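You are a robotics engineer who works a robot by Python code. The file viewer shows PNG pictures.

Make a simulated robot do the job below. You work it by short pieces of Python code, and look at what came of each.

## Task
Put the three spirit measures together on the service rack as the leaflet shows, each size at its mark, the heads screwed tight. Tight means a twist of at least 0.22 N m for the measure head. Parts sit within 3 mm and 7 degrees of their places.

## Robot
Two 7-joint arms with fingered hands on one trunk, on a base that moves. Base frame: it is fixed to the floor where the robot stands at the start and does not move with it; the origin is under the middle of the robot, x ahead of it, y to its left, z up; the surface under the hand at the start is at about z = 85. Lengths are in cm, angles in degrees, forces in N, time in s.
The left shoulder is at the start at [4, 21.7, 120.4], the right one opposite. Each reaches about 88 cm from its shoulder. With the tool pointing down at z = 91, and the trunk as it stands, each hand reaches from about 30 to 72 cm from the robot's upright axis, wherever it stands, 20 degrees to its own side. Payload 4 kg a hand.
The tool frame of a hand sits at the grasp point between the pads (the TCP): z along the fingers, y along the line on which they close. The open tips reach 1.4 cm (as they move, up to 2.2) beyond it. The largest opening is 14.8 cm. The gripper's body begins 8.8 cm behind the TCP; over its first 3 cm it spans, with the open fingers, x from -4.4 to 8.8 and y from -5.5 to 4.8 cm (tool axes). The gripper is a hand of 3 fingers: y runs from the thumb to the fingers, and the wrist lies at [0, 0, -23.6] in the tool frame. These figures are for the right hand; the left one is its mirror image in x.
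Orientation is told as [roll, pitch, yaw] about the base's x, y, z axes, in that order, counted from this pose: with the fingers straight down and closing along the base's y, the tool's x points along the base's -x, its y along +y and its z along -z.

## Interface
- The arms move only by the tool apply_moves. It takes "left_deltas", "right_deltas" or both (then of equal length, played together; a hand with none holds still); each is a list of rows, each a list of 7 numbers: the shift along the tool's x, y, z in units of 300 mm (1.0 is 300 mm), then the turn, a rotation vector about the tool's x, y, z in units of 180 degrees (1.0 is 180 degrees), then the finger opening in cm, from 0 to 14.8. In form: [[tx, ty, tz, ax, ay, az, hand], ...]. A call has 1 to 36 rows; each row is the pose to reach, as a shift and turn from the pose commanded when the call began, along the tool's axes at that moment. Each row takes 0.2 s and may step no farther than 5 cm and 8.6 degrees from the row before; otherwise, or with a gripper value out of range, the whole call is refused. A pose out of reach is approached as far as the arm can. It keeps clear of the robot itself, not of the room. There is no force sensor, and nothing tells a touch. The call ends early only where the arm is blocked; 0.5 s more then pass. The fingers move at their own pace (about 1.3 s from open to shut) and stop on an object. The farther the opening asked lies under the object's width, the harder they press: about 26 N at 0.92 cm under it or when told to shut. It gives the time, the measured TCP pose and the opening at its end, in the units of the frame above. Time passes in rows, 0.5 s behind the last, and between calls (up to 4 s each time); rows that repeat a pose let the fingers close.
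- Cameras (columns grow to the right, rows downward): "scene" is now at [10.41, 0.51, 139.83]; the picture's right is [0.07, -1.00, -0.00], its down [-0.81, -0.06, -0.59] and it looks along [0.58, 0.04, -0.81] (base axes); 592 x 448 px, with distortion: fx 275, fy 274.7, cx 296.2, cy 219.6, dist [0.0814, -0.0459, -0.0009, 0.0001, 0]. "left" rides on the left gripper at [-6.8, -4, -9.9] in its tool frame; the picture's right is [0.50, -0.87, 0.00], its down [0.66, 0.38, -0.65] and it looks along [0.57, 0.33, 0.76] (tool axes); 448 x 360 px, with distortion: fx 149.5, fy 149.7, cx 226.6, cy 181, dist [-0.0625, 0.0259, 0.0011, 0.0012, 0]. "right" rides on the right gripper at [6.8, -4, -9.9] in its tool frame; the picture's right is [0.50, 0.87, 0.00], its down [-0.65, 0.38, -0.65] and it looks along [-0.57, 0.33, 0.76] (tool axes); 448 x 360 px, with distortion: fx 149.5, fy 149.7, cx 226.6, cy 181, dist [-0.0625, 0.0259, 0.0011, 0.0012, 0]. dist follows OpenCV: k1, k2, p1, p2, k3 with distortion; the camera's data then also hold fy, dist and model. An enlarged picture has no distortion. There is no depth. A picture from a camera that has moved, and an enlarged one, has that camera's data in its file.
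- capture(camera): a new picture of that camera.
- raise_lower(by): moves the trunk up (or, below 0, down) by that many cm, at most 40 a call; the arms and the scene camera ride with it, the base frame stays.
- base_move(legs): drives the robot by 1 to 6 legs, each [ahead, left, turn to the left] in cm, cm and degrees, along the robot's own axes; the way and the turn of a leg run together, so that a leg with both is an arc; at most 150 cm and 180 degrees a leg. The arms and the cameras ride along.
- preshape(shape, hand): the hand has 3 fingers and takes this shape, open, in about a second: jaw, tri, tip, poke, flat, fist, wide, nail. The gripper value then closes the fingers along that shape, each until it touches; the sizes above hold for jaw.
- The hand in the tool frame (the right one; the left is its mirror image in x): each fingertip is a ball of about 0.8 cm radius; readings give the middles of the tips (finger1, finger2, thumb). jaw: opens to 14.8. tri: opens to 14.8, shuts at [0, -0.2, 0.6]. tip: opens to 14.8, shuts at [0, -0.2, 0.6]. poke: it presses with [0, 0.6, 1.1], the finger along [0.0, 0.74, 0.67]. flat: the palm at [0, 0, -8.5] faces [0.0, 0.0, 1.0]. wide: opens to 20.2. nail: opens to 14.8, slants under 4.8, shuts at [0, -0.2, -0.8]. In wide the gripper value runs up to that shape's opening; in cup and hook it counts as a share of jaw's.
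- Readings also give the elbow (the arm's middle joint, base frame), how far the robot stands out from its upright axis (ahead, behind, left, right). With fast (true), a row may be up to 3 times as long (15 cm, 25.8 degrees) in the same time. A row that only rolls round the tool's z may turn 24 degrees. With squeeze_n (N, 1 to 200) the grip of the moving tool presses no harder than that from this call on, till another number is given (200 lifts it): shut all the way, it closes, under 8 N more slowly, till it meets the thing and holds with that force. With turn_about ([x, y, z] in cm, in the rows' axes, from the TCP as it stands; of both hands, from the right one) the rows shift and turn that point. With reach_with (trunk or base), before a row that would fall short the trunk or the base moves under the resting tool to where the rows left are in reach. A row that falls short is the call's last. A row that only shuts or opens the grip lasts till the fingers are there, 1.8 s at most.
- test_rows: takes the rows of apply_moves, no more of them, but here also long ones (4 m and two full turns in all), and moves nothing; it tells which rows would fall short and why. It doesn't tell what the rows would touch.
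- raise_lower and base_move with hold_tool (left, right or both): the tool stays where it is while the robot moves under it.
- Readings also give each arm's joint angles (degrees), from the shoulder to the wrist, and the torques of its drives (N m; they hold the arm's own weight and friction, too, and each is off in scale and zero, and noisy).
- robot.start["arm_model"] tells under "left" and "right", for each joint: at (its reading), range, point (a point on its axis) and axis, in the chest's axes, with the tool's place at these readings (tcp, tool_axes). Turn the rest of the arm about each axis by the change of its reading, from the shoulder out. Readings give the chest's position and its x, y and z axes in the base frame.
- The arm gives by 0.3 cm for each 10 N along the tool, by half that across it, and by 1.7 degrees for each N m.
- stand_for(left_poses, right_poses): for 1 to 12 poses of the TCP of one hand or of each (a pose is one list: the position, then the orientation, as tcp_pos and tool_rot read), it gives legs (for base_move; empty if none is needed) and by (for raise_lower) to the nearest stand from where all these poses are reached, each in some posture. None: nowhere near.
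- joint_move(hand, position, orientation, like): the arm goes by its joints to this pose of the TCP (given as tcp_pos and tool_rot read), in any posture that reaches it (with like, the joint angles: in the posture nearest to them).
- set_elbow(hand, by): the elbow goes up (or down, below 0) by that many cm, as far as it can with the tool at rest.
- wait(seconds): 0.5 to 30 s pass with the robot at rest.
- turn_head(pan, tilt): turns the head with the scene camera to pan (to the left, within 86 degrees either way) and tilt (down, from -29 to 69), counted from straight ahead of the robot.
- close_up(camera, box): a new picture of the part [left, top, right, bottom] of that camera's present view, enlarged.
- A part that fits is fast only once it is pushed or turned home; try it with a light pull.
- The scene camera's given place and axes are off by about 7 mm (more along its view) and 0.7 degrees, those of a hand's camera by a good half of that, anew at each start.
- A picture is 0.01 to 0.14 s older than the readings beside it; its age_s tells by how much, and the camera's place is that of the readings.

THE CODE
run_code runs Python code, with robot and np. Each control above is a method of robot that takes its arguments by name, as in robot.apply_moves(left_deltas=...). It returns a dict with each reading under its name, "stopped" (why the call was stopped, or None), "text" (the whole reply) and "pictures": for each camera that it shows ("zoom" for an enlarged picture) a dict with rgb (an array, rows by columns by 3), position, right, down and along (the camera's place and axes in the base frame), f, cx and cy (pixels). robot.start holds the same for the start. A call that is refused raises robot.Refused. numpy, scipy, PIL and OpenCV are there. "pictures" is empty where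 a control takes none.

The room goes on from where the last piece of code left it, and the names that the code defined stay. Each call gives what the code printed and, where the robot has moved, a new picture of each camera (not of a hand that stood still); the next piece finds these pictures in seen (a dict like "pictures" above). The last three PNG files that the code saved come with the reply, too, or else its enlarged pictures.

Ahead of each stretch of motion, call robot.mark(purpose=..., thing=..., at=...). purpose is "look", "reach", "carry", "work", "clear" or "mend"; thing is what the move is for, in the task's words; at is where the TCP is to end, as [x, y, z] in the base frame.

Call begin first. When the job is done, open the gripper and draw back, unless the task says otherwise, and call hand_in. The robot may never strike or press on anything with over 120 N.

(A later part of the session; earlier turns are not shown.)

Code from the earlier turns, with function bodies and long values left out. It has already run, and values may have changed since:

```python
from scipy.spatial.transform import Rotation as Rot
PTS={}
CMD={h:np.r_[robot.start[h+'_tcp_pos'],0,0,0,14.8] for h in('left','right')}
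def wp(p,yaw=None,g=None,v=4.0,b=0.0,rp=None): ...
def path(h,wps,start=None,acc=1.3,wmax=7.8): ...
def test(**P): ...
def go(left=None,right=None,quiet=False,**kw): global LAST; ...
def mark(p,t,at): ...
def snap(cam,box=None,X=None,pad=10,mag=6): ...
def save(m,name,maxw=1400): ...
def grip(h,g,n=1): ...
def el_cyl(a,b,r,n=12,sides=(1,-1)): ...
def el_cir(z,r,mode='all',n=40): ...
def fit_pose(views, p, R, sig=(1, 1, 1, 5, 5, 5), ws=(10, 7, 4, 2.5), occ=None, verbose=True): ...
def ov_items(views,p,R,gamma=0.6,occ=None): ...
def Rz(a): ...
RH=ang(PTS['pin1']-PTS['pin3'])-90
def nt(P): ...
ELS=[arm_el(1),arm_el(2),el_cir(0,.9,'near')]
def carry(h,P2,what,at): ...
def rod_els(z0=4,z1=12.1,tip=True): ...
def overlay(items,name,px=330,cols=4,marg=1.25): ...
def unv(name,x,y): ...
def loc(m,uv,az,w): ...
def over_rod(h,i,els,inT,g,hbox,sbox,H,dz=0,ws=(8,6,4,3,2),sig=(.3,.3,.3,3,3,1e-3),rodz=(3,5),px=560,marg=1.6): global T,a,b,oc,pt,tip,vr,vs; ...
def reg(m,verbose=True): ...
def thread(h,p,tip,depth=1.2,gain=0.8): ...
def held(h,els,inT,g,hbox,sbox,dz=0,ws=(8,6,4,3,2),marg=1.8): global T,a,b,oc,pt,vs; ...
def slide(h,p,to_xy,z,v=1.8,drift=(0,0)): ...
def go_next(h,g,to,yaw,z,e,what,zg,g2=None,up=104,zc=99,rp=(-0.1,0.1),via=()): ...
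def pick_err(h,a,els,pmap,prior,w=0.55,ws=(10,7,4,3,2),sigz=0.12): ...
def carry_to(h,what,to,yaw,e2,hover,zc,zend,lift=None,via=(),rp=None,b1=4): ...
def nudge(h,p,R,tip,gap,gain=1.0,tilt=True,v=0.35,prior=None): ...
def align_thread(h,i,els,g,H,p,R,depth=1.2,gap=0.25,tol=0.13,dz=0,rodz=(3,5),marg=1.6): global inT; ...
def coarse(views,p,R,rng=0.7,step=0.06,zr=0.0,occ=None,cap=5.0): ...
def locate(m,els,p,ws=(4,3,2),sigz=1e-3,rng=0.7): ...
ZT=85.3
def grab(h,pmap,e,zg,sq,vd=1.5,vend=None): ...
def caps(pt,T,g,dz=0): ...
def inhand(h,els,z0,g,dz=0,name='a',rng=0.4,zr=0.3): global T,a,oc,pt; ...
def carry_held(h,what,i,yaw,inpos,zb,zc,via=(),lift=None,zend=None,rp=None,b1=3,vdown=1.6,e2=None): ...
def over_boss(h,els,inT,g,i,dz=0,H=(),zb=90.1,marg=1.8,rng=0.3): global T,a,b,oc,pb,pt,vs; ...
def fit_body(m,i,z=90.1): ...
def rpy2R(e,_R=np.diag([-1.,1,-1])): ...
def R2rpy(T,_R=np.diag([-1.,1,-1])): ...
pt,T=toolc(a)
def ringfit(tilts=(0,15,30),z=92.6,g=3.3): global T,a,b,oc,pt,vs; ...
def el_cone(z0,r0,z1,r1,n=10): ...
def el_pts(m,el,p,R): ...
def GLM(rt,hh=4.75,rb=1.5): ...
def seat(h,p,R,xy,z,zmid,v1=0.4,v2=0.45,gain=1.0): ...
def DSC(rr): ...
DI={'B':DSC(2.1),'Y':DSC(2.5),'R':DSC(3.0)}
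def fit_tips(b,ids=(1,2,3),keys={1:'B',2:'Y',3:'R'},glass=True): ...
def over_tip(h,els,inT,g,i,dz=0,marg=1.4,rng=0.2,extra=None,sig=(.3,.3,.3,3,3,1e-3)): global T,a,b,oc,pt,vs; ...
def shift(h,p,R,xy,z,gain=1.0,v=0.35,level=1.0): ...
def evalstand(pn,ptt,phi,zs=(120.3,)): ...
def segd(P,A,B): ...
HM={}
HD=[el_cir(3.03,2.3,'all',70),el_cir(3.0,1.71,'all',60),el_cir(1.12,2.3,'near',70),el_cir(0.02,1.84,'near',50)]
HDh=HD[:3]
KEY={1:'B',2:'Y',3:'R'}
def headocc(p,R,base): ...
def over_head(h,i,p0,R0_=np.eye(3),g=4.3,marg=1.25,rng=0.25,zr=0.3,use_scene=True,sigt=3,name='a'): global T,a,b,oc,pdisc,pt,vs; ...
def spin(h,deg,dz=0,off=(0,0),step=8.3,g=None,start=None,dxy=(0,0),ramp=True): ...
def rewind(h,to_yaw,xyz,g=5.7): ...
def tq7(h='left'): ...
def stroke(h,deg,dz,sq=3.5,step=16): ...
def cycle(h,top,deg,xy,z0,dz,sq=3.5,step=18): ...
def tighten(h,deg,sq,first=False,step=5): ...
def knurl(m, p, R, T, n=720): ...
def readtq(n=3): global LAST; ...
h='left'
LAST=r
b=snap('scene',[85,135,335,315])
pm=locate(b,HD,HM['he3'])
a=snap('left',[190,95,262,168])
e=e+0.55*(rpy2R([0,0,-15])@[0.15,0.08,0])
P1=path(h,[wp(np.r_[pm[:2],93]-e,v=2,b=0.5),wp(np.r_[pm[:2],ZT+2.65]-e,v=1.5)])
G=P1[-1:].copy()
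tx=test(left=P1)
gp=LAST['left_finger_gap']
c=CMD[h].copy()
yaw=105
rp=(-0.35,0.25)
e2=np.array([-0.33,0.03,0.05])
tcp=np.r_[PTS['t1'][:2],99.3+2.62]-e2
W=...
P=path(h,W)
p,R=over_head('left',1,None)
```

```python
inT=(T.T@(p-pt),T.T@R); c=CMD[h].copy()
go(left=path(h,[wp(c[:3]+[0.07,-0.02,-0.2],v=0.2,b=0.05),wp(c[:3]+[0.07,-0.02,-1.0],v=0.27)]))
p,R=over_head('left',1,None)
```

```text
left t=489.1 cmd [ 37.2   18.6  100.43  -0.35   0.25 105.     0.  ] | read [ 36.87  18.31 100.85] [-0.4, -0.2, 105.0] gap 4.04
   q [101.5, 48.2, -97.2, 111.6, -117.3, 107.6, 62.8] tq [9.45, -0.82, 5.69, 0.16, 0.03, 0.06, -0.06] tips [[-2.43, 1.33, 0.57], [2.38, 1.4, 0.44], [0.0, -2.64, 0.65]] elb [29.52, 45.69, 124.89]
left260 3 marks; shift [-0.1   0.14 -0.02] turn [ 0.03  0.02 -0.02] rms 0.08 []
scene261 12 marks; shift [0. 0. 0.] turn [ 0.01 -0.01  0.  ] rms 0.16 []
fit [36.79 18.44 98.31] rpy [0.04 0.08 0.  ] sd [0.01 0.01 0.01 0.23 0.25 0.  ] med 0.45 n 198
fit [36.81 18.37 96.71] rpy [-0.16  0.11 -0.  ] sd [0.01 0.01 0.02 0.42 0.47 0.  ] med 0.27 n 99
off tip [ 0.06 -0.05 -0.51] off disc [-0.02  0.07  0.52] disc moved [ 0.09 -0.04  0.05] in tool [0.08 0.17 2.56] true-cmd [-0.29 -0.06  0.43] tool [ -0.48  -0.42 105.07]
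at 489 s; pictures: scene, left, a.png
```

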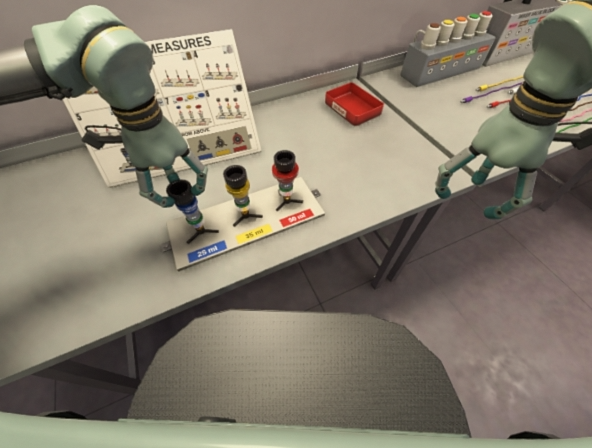

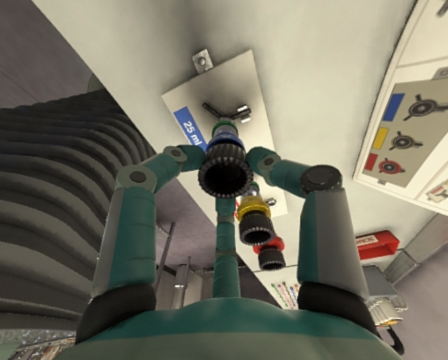

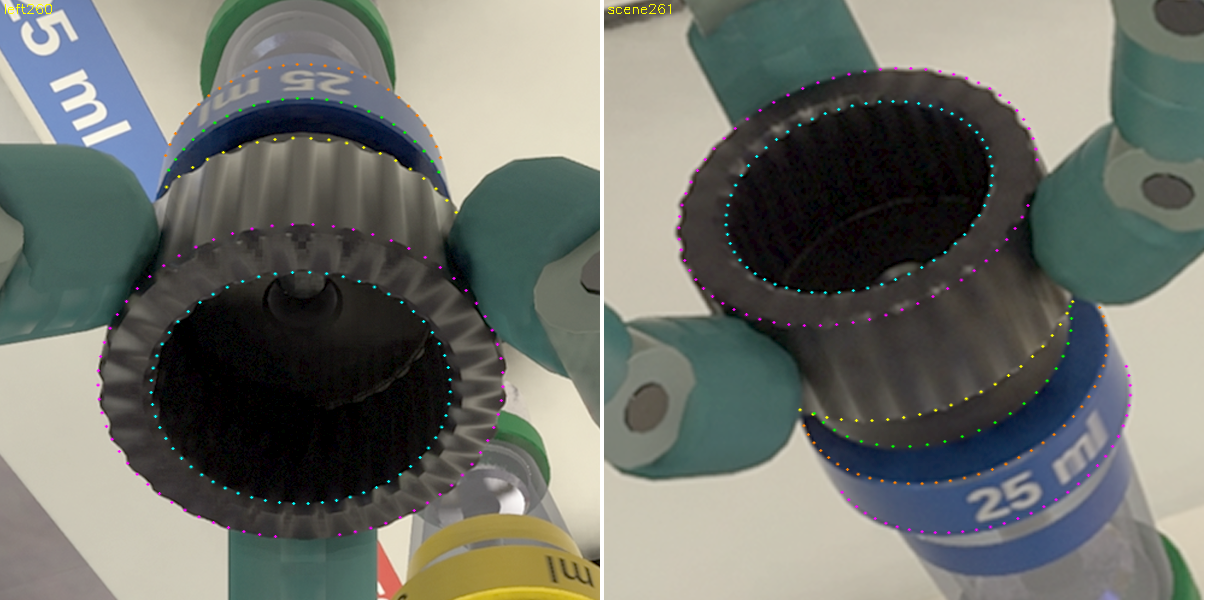

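```python
mark('work','screw the 25 ml measure head tight',[36.73,18.48,100.4])
P=spin(h,232,dz=-0.05,step=14); tx=test(left=P); assert 'every row' in tx,tx
go(left=P)
p,R=over_head('left',1,p,name='c')
assert p[2]<98.33 and np.hypot(*(p-PTS['t1'])[:2])<0.35 and abs(tq7())<0.17
XY1=(37.16,18.63)
cycle('left',205,332,XY1,100.42,-0.115,sq=5)
p,R=over_head('left',1,np.r_[PTS['t1'][:2],98.1],name='b')
assert p[2]<98.22 and np.hypot(*(p-PTS['t1'])[:2])<0.35 and abs(tq7())<0.17
cycle('left',205,332,XY1,100.3,-0.115,sq=5)
p,R=over_head('left',1,np.r_[PTS['t1'][:2],98.0])
```

```text
left t=493.2 cmd [  37.2    18.6   100.38    0.41    0.12 -127.      0.  ] | read [ 36.71  18.33 100.67] [0.0, 0.0, -126.6] gap 4.11
   q [116.0, 45.3, -118.0, 111.5, -102.8, 90.0, -163.8] tq [9.94, -2.77, 5.24, -0.32, 0.06, -0.12, -0.1] tips [[-2.43, 1.26, 0.58], [2.38, 1.4, 0.44], [0.0, -2.64, 0.65]] elb [28.42, 44.55, 131.06]
left262 9 marks; shift [-0.28  0.12 -0.02] turn [-0.    0.05  0.11] rms 0.56 []
scene263 12 marks; shift [0.   0.01 0.  ] turn [ 0.01 -0.01  0.01] rms 0.15 []
fit [36.72 18.53 98.25] rpy [-0.09  0.35 -0.  ] sd [0.02 0.01 0.02 0.26 0.23 0.  ] med 0.34 n 199
fit [36.73 18.46 96.74] rpy [ 0.21 -0.39 -0.  ] sd [0.02 0.01 0.03 0.45 0.45 0.  ] med 0.1 n 92
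off tip [-0.01  0.04 -0.57] off disc [-0.02  0.07  0.44] disc moved [0.01 0.05 0.08] in tool [0.05 0.08 2.47] true-cmd [-0.59 -0.06  0.34] tool [   0.04    0.08 -126.64]
left t=504.4 cmd [  37.16   18.63  100.31    0.41    0.12 -127.      0.  ] | read [ 36.8   18.7  100.46] [0.2, 0.3, -127.0] gap 4.11
   q [115.5, 45.8, -117.7, 111.9, -103.7, 90.0, -163.9] tq [10.48, -1.9, 5.75, 0.01, 0.02, 0.37, 0.03] tips [[-2.45, 1.42, 0.52], [2.42, 1.4, 0.63], [0.0, -2.84, 0.61]] elb [28.42, 44.89, 130.6]
left264 9 marks; shift [-0.22  0.11  0.06] turn [-0.06  0.04 -0.  ] rms 0.67 []
scene265 12 marks; shift [0.   0.01 0.  ] turn [ 0.01 -0.01  0.01] rms 0.16 []
fit [36.79 18.6  98.13] rpy [-0.34  0.04 -0.  ] sd [0.02 0.02 0.02 0.28 0.22 0.  ] med 0.47 n 201
fit [36.62 18.5  96.87] rpy [-0.29  0.6  -0.  ] sd [0.03 0.01 0.04 0.61 0.73 0.  ] med 0.47 n 73
off tip [ 0.06  0.11 -0.69] off disc [0.17 0.1  0.18] disc moved [-0.1   0.09  0.21] in tool [-0.01  0.07  2.37] true-cmd [-0.43  0.02  0.19] tool [   0.12    0.2  -127.02]
left t=515.3 cmd [  37.16   18.63  100.19    0.41    0.12 -127.      0.  ] | read [ 36.78  18.45 100.4 ] [0.0, 0.3, -127.0] gap 4.16
   q [115.1, 45.4, -117.8, 111.9, -103.8, 89.7, -163.4] tq [10.98, -2.61, 7.41, -0.46, 0.23, 0.2, -0.05] tips [[-2.48, 1.4, 0.44], [2.46, 1.45, 0.59], [-0.04, -2.76, 0.48]] elb [28.31, 44.71, 130.86]
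left266 9 marks; shift [-0.22  0.16  0.06] turn [-0.02  0.03  0.01] rms 0.58 []
scene267 12 marks; shift [0.   0.01 0.  ] turn [ 0.01 -0.01  0.01] rms 0.16 []
fit [36.79 18.52 98.04] rpy [0.38 0.22 0.  ] sd [0.02 0.01 0.02 0.25 0.22 0.  ] med 0.38 n 202
fit [36.78 18.43 96.74] rpy [ 0.24 -0.09 -0.  ] sd [0.02 0.01 0.03 0.46 0.46 0.  ] med 0.22 n 87
off tip [ 0.06  0.02 -0.78] off disc [0.01 0.09 0.21] disc moved [0.06 0.02 0.08] in tool [0.01 0.11 2.26] true-cmd [-0.47 -0.06  0.11] tool [  -0.      0.29 -127.08]
at 515 s; pictures: scene, left, c.png, b.png, a.png
```

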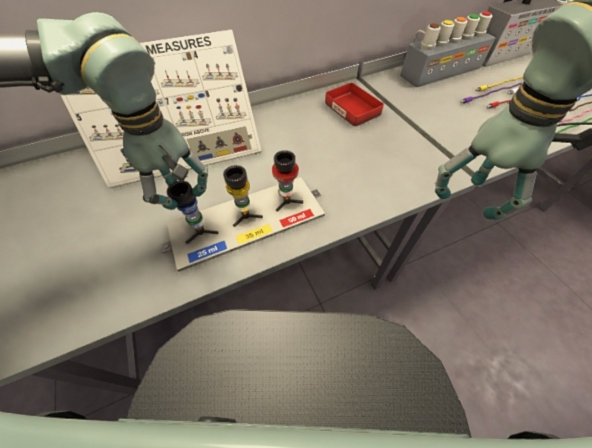

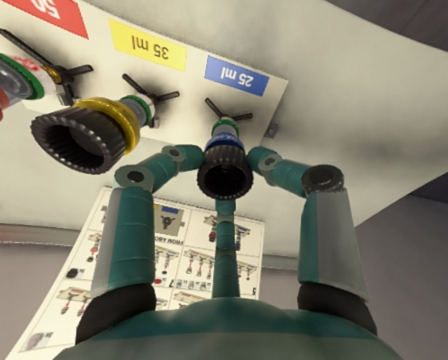

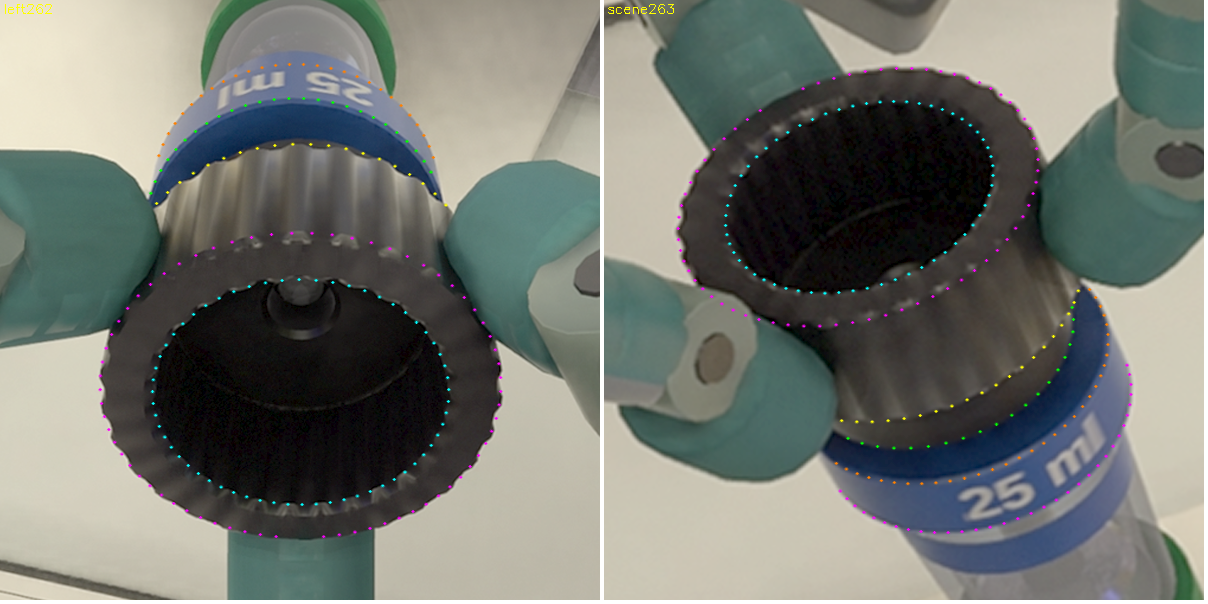

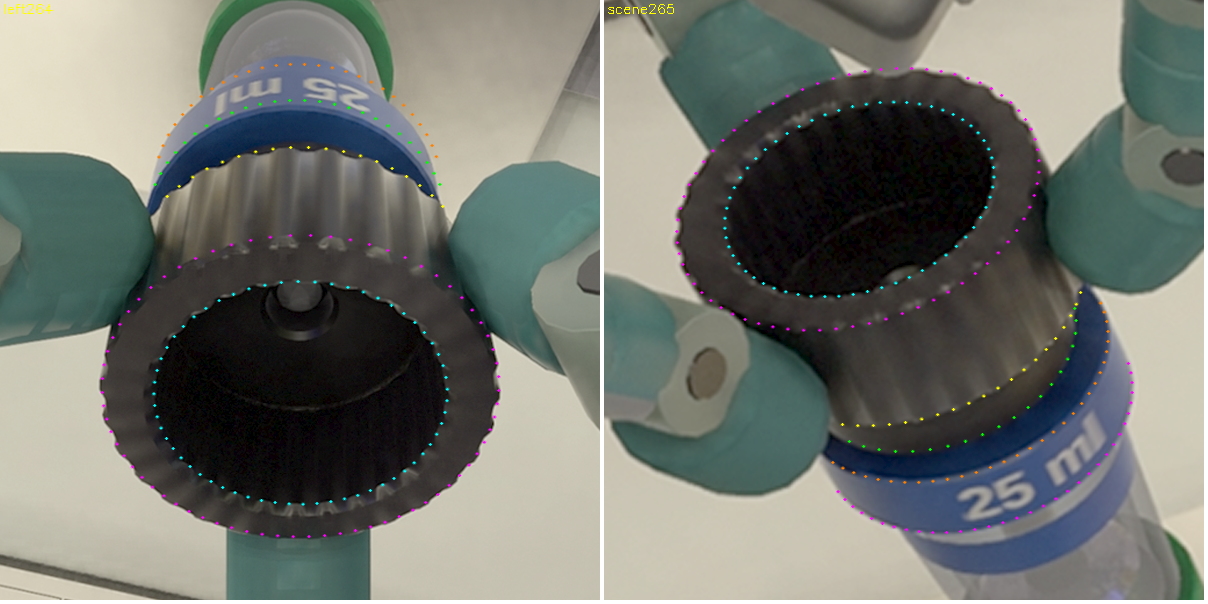

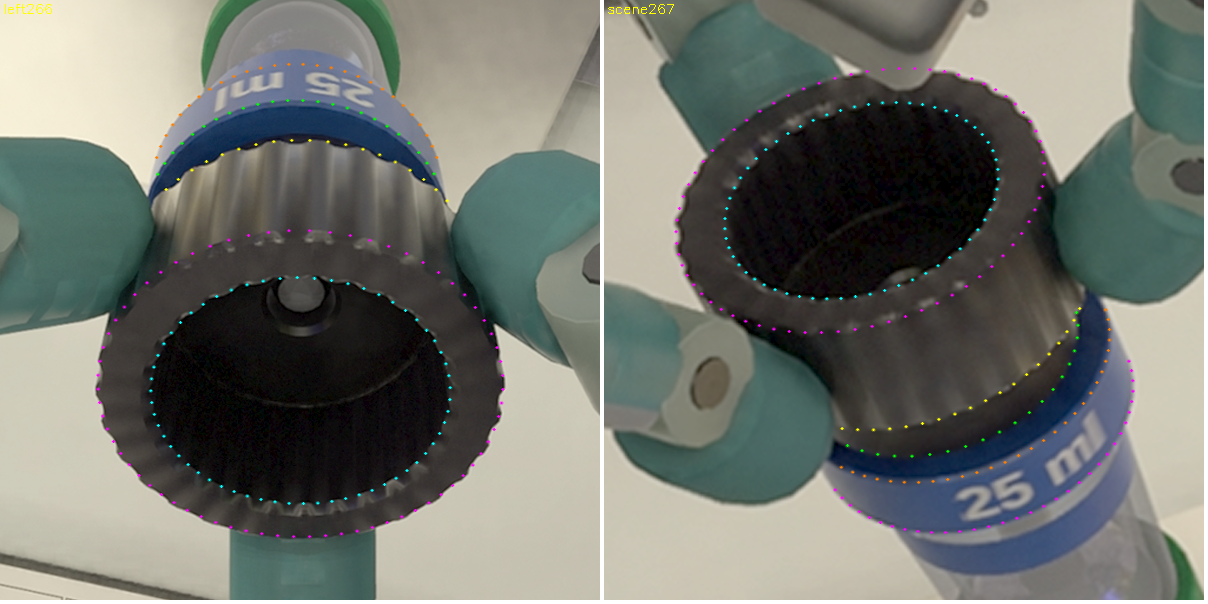

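```python
cycle('left',210,266,(37.13,18.61),100.33,-0.095,sq=9.5,step=14)
readtq(1); print(LAST['left_tool_rot'],CMD['left'][5])
p,R=over_head('left',1,np.r_[PTS['t1'][:2],97.92])
```

```text
left t=526.3 cmd [ 37.13  18.61 100.23   0.25  -0.35 -56.     0.  ] | read [ 36.81  18.44 100.49] [0.0, 0.1, -55.7] gap 4.17
   q [112.2, 46.4, -113.2, 111.6, -106.6, 93.7, -93.5] tq [10.55, -2.48, 6.64, -0.18, -0.08, -0.07, -0.14] tips [[-2.36, 1.52, 0.58], [2.48, 1.38, 0.63], [0.0, -2.8, 0.49]] elb [28.84, 44.93, 129.4]
tq7 [-0.14, -0.15] -0.145
[0.0, 0.1, -55.7] -56.00099791088648
left268 5 marks; shift [-0.21  0.18  0.06] turn [0.02 0.04 0.03] rms 0.25 []
scene269 12 marks; shift [0.   0.01 0.  ] turn [ 0.01 -0.    0.01] rms 0.15 []
fit [36.8  18.58 97.98] rpy [0.09 0.47 0.  ] sd [0.01 0.02 0.01 0.23 0.25 0.  ] med 0.38 n 147
fit [36.7  18.41 96.6 ] rpy [0.32 0.22 0.  ] sd [0.02 0.02 0.03 0.76 0.7  0.  ] med 0.5 n 38
off tip [ 0.07  0.09 -0.84] off disc [0.1  0.18 0.3 ] disc moved [-0.02 -0.   -0.06] in tool [0.12 0.1  2.5 ] true-cmd [-0.35 -0.19  0.24] tool [  0.15   0.04 -55.84]
at 527 s; pictures: scene, left, a.png
```

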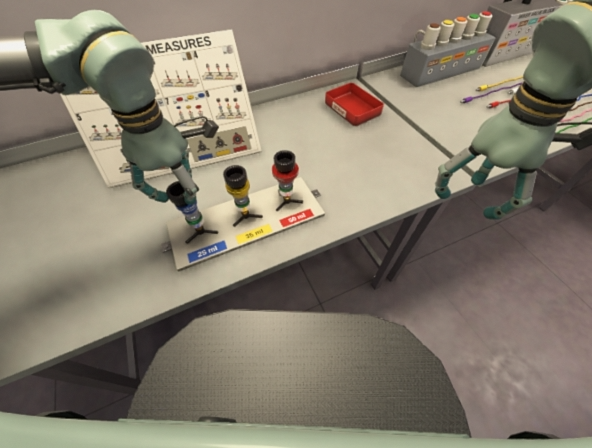

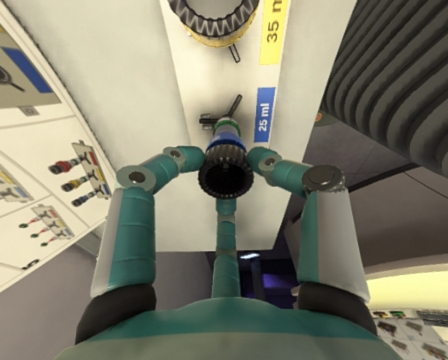

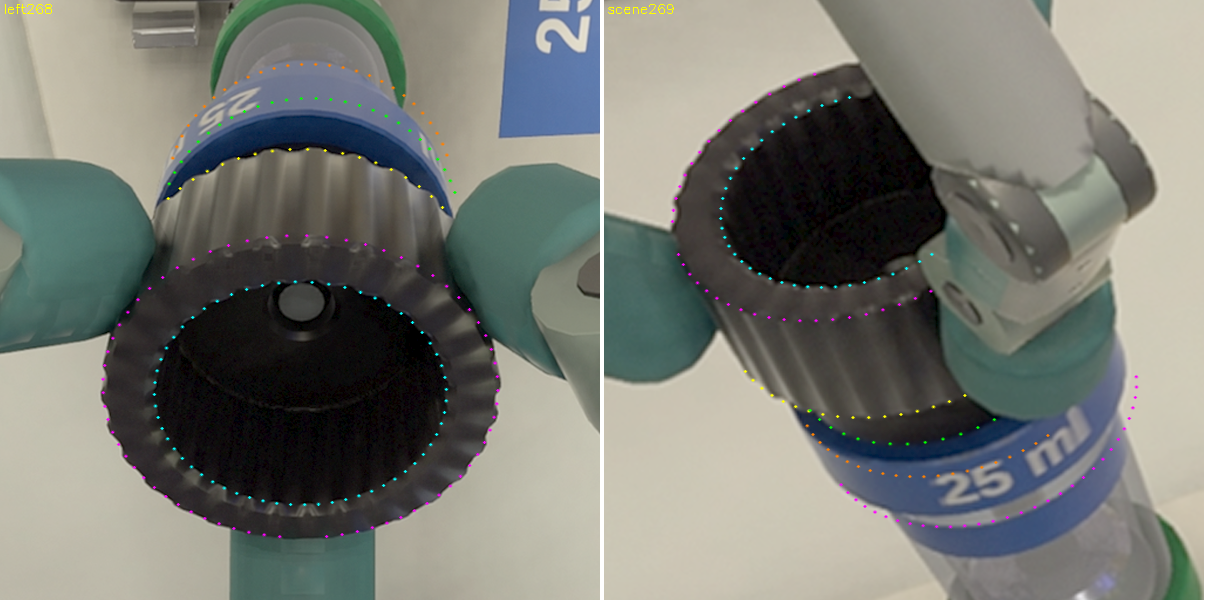

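```python
tx=test(left=spin(h,74,dz=-0.03,step=7)); print(tx); assert 'every row' in tx
tighten('left',74,9.5,step=7)
readtq(2); print(LAST['left_tool_rot'],CMD['left'][5])
p,R=over_head('left',1,np.r_[PTS['t1'][:2],97.92],marg=1.5)
```

```text
every row is in reach
left fingertips at the last pose, as now bent (base frame): [[36.3, 15.8, 99.8], [39.5, 19.5, 99.8], [34.7, 20.3, 99.9]]
left t=529.7 cmd [  37.13   18.61  100.2     0.41    0.14 -130.      0.  ] | read [ 36.84  18.49 100.35] [-0.1, 0.1, -129.5] gap 4.16
   q [116.5, 45.0, -119.3, 111.5, -102.2, 88.7, -166.3] tq [10.59, -3.02, 6.24, -0.08, -0.07, -0.11, -0.48] tips [[-2.39, 1.45, 0.64], [2.35, 1.34, 0.55], [0.0, -2.8, 0.49]] elb [28.27, 44.49, 131.04]
   tq7 -0.48
tq7 [-0.48, -0.41, -0.35] -0.413
[-0.1, 0.1, -129.6] -129.99972782436438
left270 9 marks; shift [-0.15  0.11  0.02] turn [-0.02  0.03 -0.04] rms 0.55 []
scene271 12 marks; shift [0.   0.01 0.  ] turn [ 0.01 -0.01  0.01] rms 0.16 []
fit [36.71 18.54 97.92] rpy [0.32 0.04 0.  ] sd [0.02 0.01 0.02 0.27 0.2  0.  ] med 0.41 n 221
fit [36.7  18.47 96.7 ] rpy [ 0.2  -0.25 -0.  ] sd [0.02 0.01 0.03 0.48 0.46 0.  ] med 0.16 n 89
off tip [-0.02  0.05 -0.9 ] off disc [0.01 0.08 0.14] disc moved [-0.02  0.06  0.04] in tool [-0.03  0.02  2.46] true-cmd [-0.41 -0.04  0.18] tool [  -0.18   -0.01 -129.55]
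at 531 s; pictures: scene, left, a.png
```

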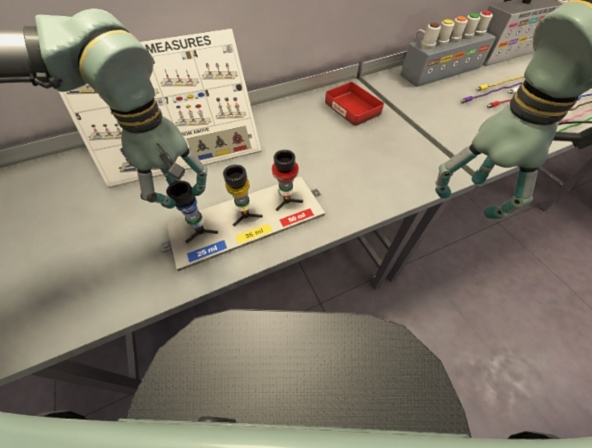

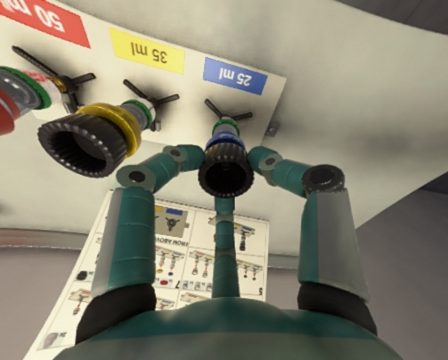

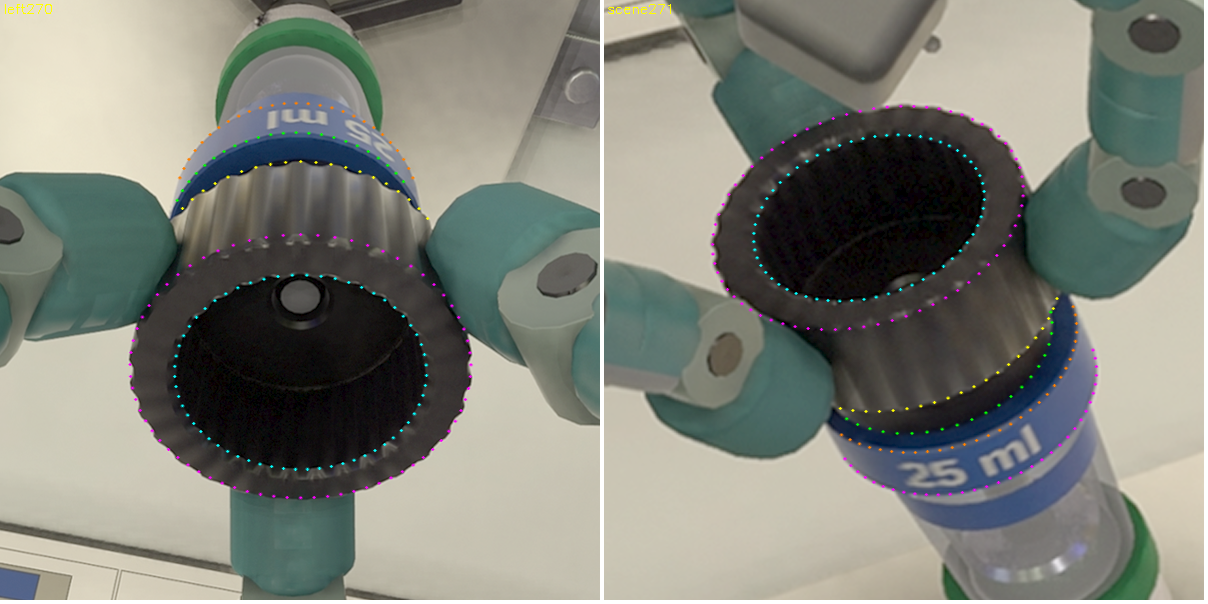

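```python
h='left'; c=CMD[h].copy(); G=grip(h,6.0)
P=np.vstack([G,path(h,[wp([c[0],c[1],105.2],yaw=-118,v=2.5,b=1.5),wp([32,42,106],yaw=-30,g=8,rp=(-0.3,-0.3))],start=G[-1])])
tx=test(left=P); print(tx,len(P)); assert 'every row' in tx
mark('clear','the three finished spirit measures',[32,42,106]); go(left=P)
b=snap('scene',[155,135,335,275]); reg(b); sF=b; save(b,'b')
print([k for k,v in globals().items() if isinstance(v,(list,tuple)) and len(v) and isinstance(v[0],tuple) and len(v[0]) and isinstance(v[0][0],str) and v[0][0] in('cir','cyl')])
```

```text
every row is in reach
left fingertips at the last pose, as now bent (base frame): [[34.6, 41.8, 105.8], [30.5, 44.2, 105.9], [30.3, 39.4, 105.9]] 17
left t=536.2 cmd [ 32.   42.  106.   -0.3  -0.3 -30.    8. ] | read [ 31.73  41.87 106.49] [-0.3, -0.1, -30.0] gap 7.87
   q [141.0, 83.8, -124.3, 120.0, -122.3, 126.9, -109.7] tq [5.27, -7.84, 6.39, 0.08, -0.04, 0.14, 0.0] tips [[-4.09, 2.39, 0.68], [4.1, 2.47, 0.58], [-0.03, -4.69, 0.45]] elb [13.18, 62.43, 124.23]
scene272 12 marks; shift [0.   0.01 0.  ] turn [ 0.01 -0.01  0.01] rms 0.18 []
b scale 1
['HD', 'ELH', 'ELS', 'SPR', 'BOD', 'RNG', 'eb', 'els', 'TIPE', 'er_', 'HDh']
at 536 s; pictures: scene, left, b.png
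```

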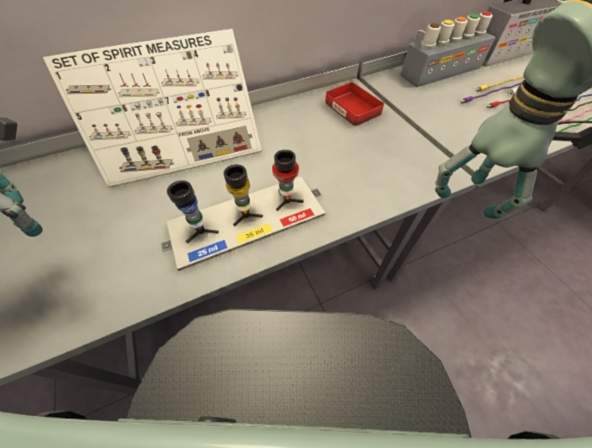

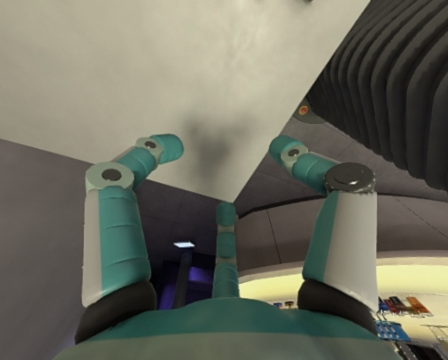

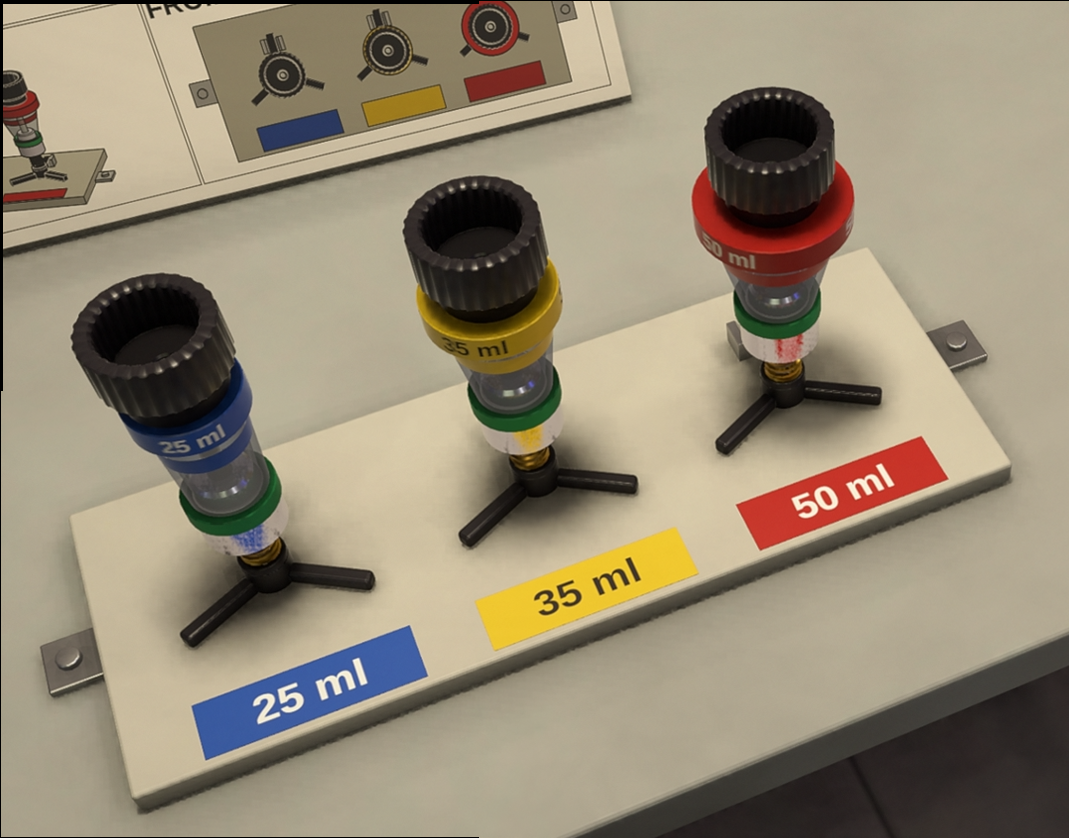

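```python
print(ELS)
it=[]
for i in (1,2,3):
    pin=PTS[f'pin{i}'][:2]; cur=[]
    def fitm(els,z,sz=0.03,name=''):
        p0=coarse([(sF,els)],np.r_[pin,z],np.eye(3),0.2,0.04)
        p_,R_=fit_pose([(sF,els)],p0,np.eye(3),sig=(.3,.3,sz,3,3,1e-3),ws=(3,2),verbose=False)
        print(f' S{i} {name}: off pin',(p_[:2]-pin).round(2),'z',p_[2].round(2),'tilt',np.degrees(np.arccos(R_[2,2])).round(1)); cur.extend(ov_items([(sF,els)],p_,R_,0.7)[0][2])
    fitm(HD[:3],97.9,name='head'); rr=DI[KEY[i]][0][2]; fitm([el_cir(1.08,rr,'near',70),el_cir(0,rr,'near',70)],96.68,name='disc')
    fitm([el_cir(0.66,1.75,'near',60),el_cir(0,1.75,'near',60)],91.68,name='ring'); fitm([el_cir(0.03,1.6,'near',60)],90.1,name='body')
    arms=[e_ for e_ in ELS if e_[0]=='cyl' and abs(e_[1][2]-e_[2][2])<0.2]
    zc=arms[0][1][2]; ra=arms[0][3]
    ea=[el_cyl([1.2*np.cos(t),1.2*np.sin(t),zc],[3.9*np.cos(t),3.9*np.sin(t),zc],ra,12) for t in np.radians([120,240])]
    p_,R_=fit_pose([(sF,ea)],np.r_[pin,86.41],Rz(RH-3),sig=(.06,.06,0.05,0.3,0.3,6),ws=(6,4,3,2),verbose=False)
    print(f' S{i} star: off pin',(p_[:2]-pin).round(2),'yaw rel. rack',(Rot.from_matrix(R_).as_euler('xyz',degrees=True)[2]-RH).round(1)); cur.extend(ov_items([(sF,ea)],p_,R_,0.7)[0][2])
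    it.append((f'S{i}',sF,cur,0.7))
overlay(it,'a',px=520,cols=3,marg=1.05)
bw=snap('scene',[0,0,592,448],mag=2); save(bw,'b')
```

```text
[('cyl', array([-0.6 ,  1.04,  0.36]), array([-2.  ,  3.46,  0.36]), 0.365, 10, (1, -1)), ('cyl', array([-0.6 , -1.04,  0.36]), array([-2.  , -3.46,  0.36]), 0.365, 10, (1, -1)), ('cir', 0, 0.9, 'near', 40)]
 S1 head: off pin [-0.04  0.07] z 97.89 tilt 0.3
 S1 disc: off pin [-0.12 -0.03] z 96.68 tilt 2.5
 S1 ring: off pin [-0.1   0.02] z 91.68 tilt 2.6
 S1 body: off pin [-0.06  0.04] z 90.1 tilt 0.4
 S1 star: off pin [0.01 0.01] yaw rel. rack -3.2
 S2 head: off pin [-0.05  0.07] z 97.9 tilt 0.4
 S2 disc: off pin [-0.01  0.1 ] z 96.68 tilt 1.6
 S2 ring: off pin [0.08 0.08] z 91.68 tilt 2.6
 S2 body: off pin [0.03 0.06] z 90.1 tilt 0.5
 S2 star: off pin [0.01 0.01] yaw rel. rack -3.2
 S3 head: off pin [-0.04  0.07] z 97.9 tilt 0.3
 S3 disc: off pin [0.04 0.05] z 96.68 tilt 1.1
 S3 ring: off pin [0.11 0.08] z 91.68 tilt 1.9
 S3 body: off pin [0.04 0.06] z 90.1 tilt 0.4
 S3 star: off pin [0.02 0.02] yaw rel. rack -2.7
b scale 1
at 536 s; pictures: a.png, b.png
```

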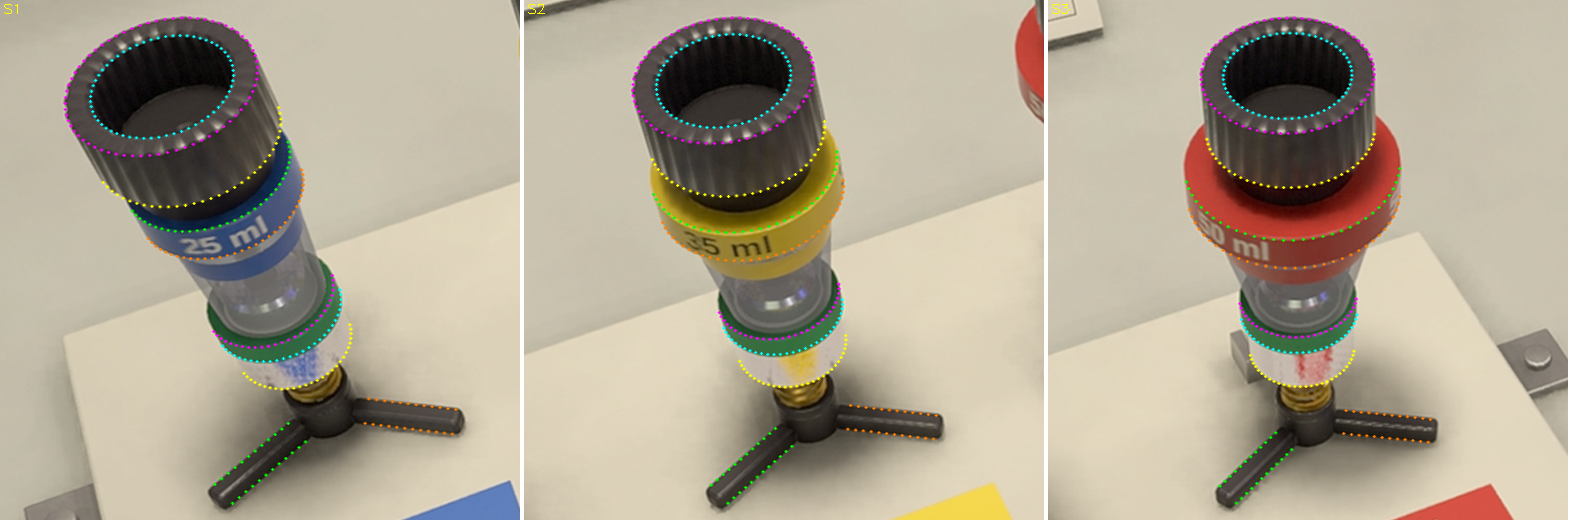

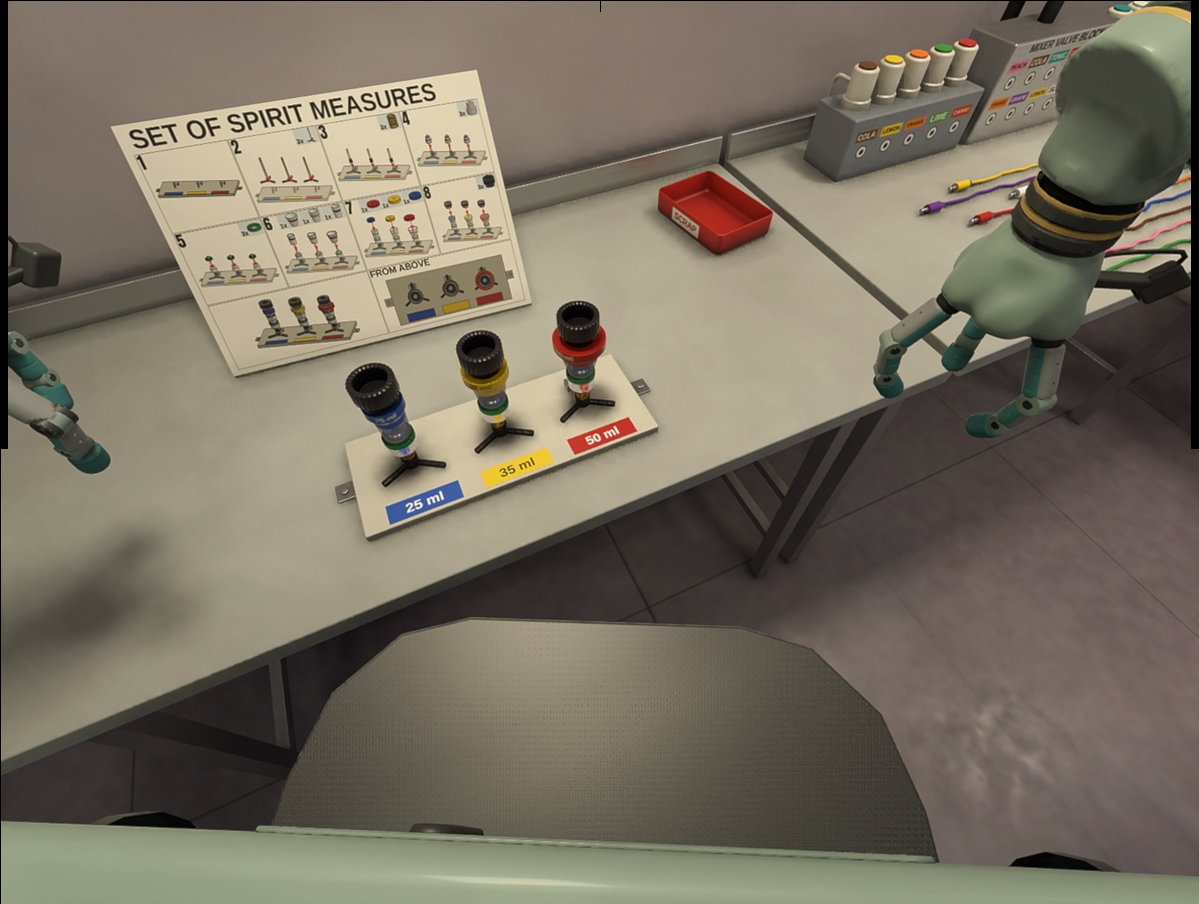

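Request:
hand_in()

```text
Handed in.
```

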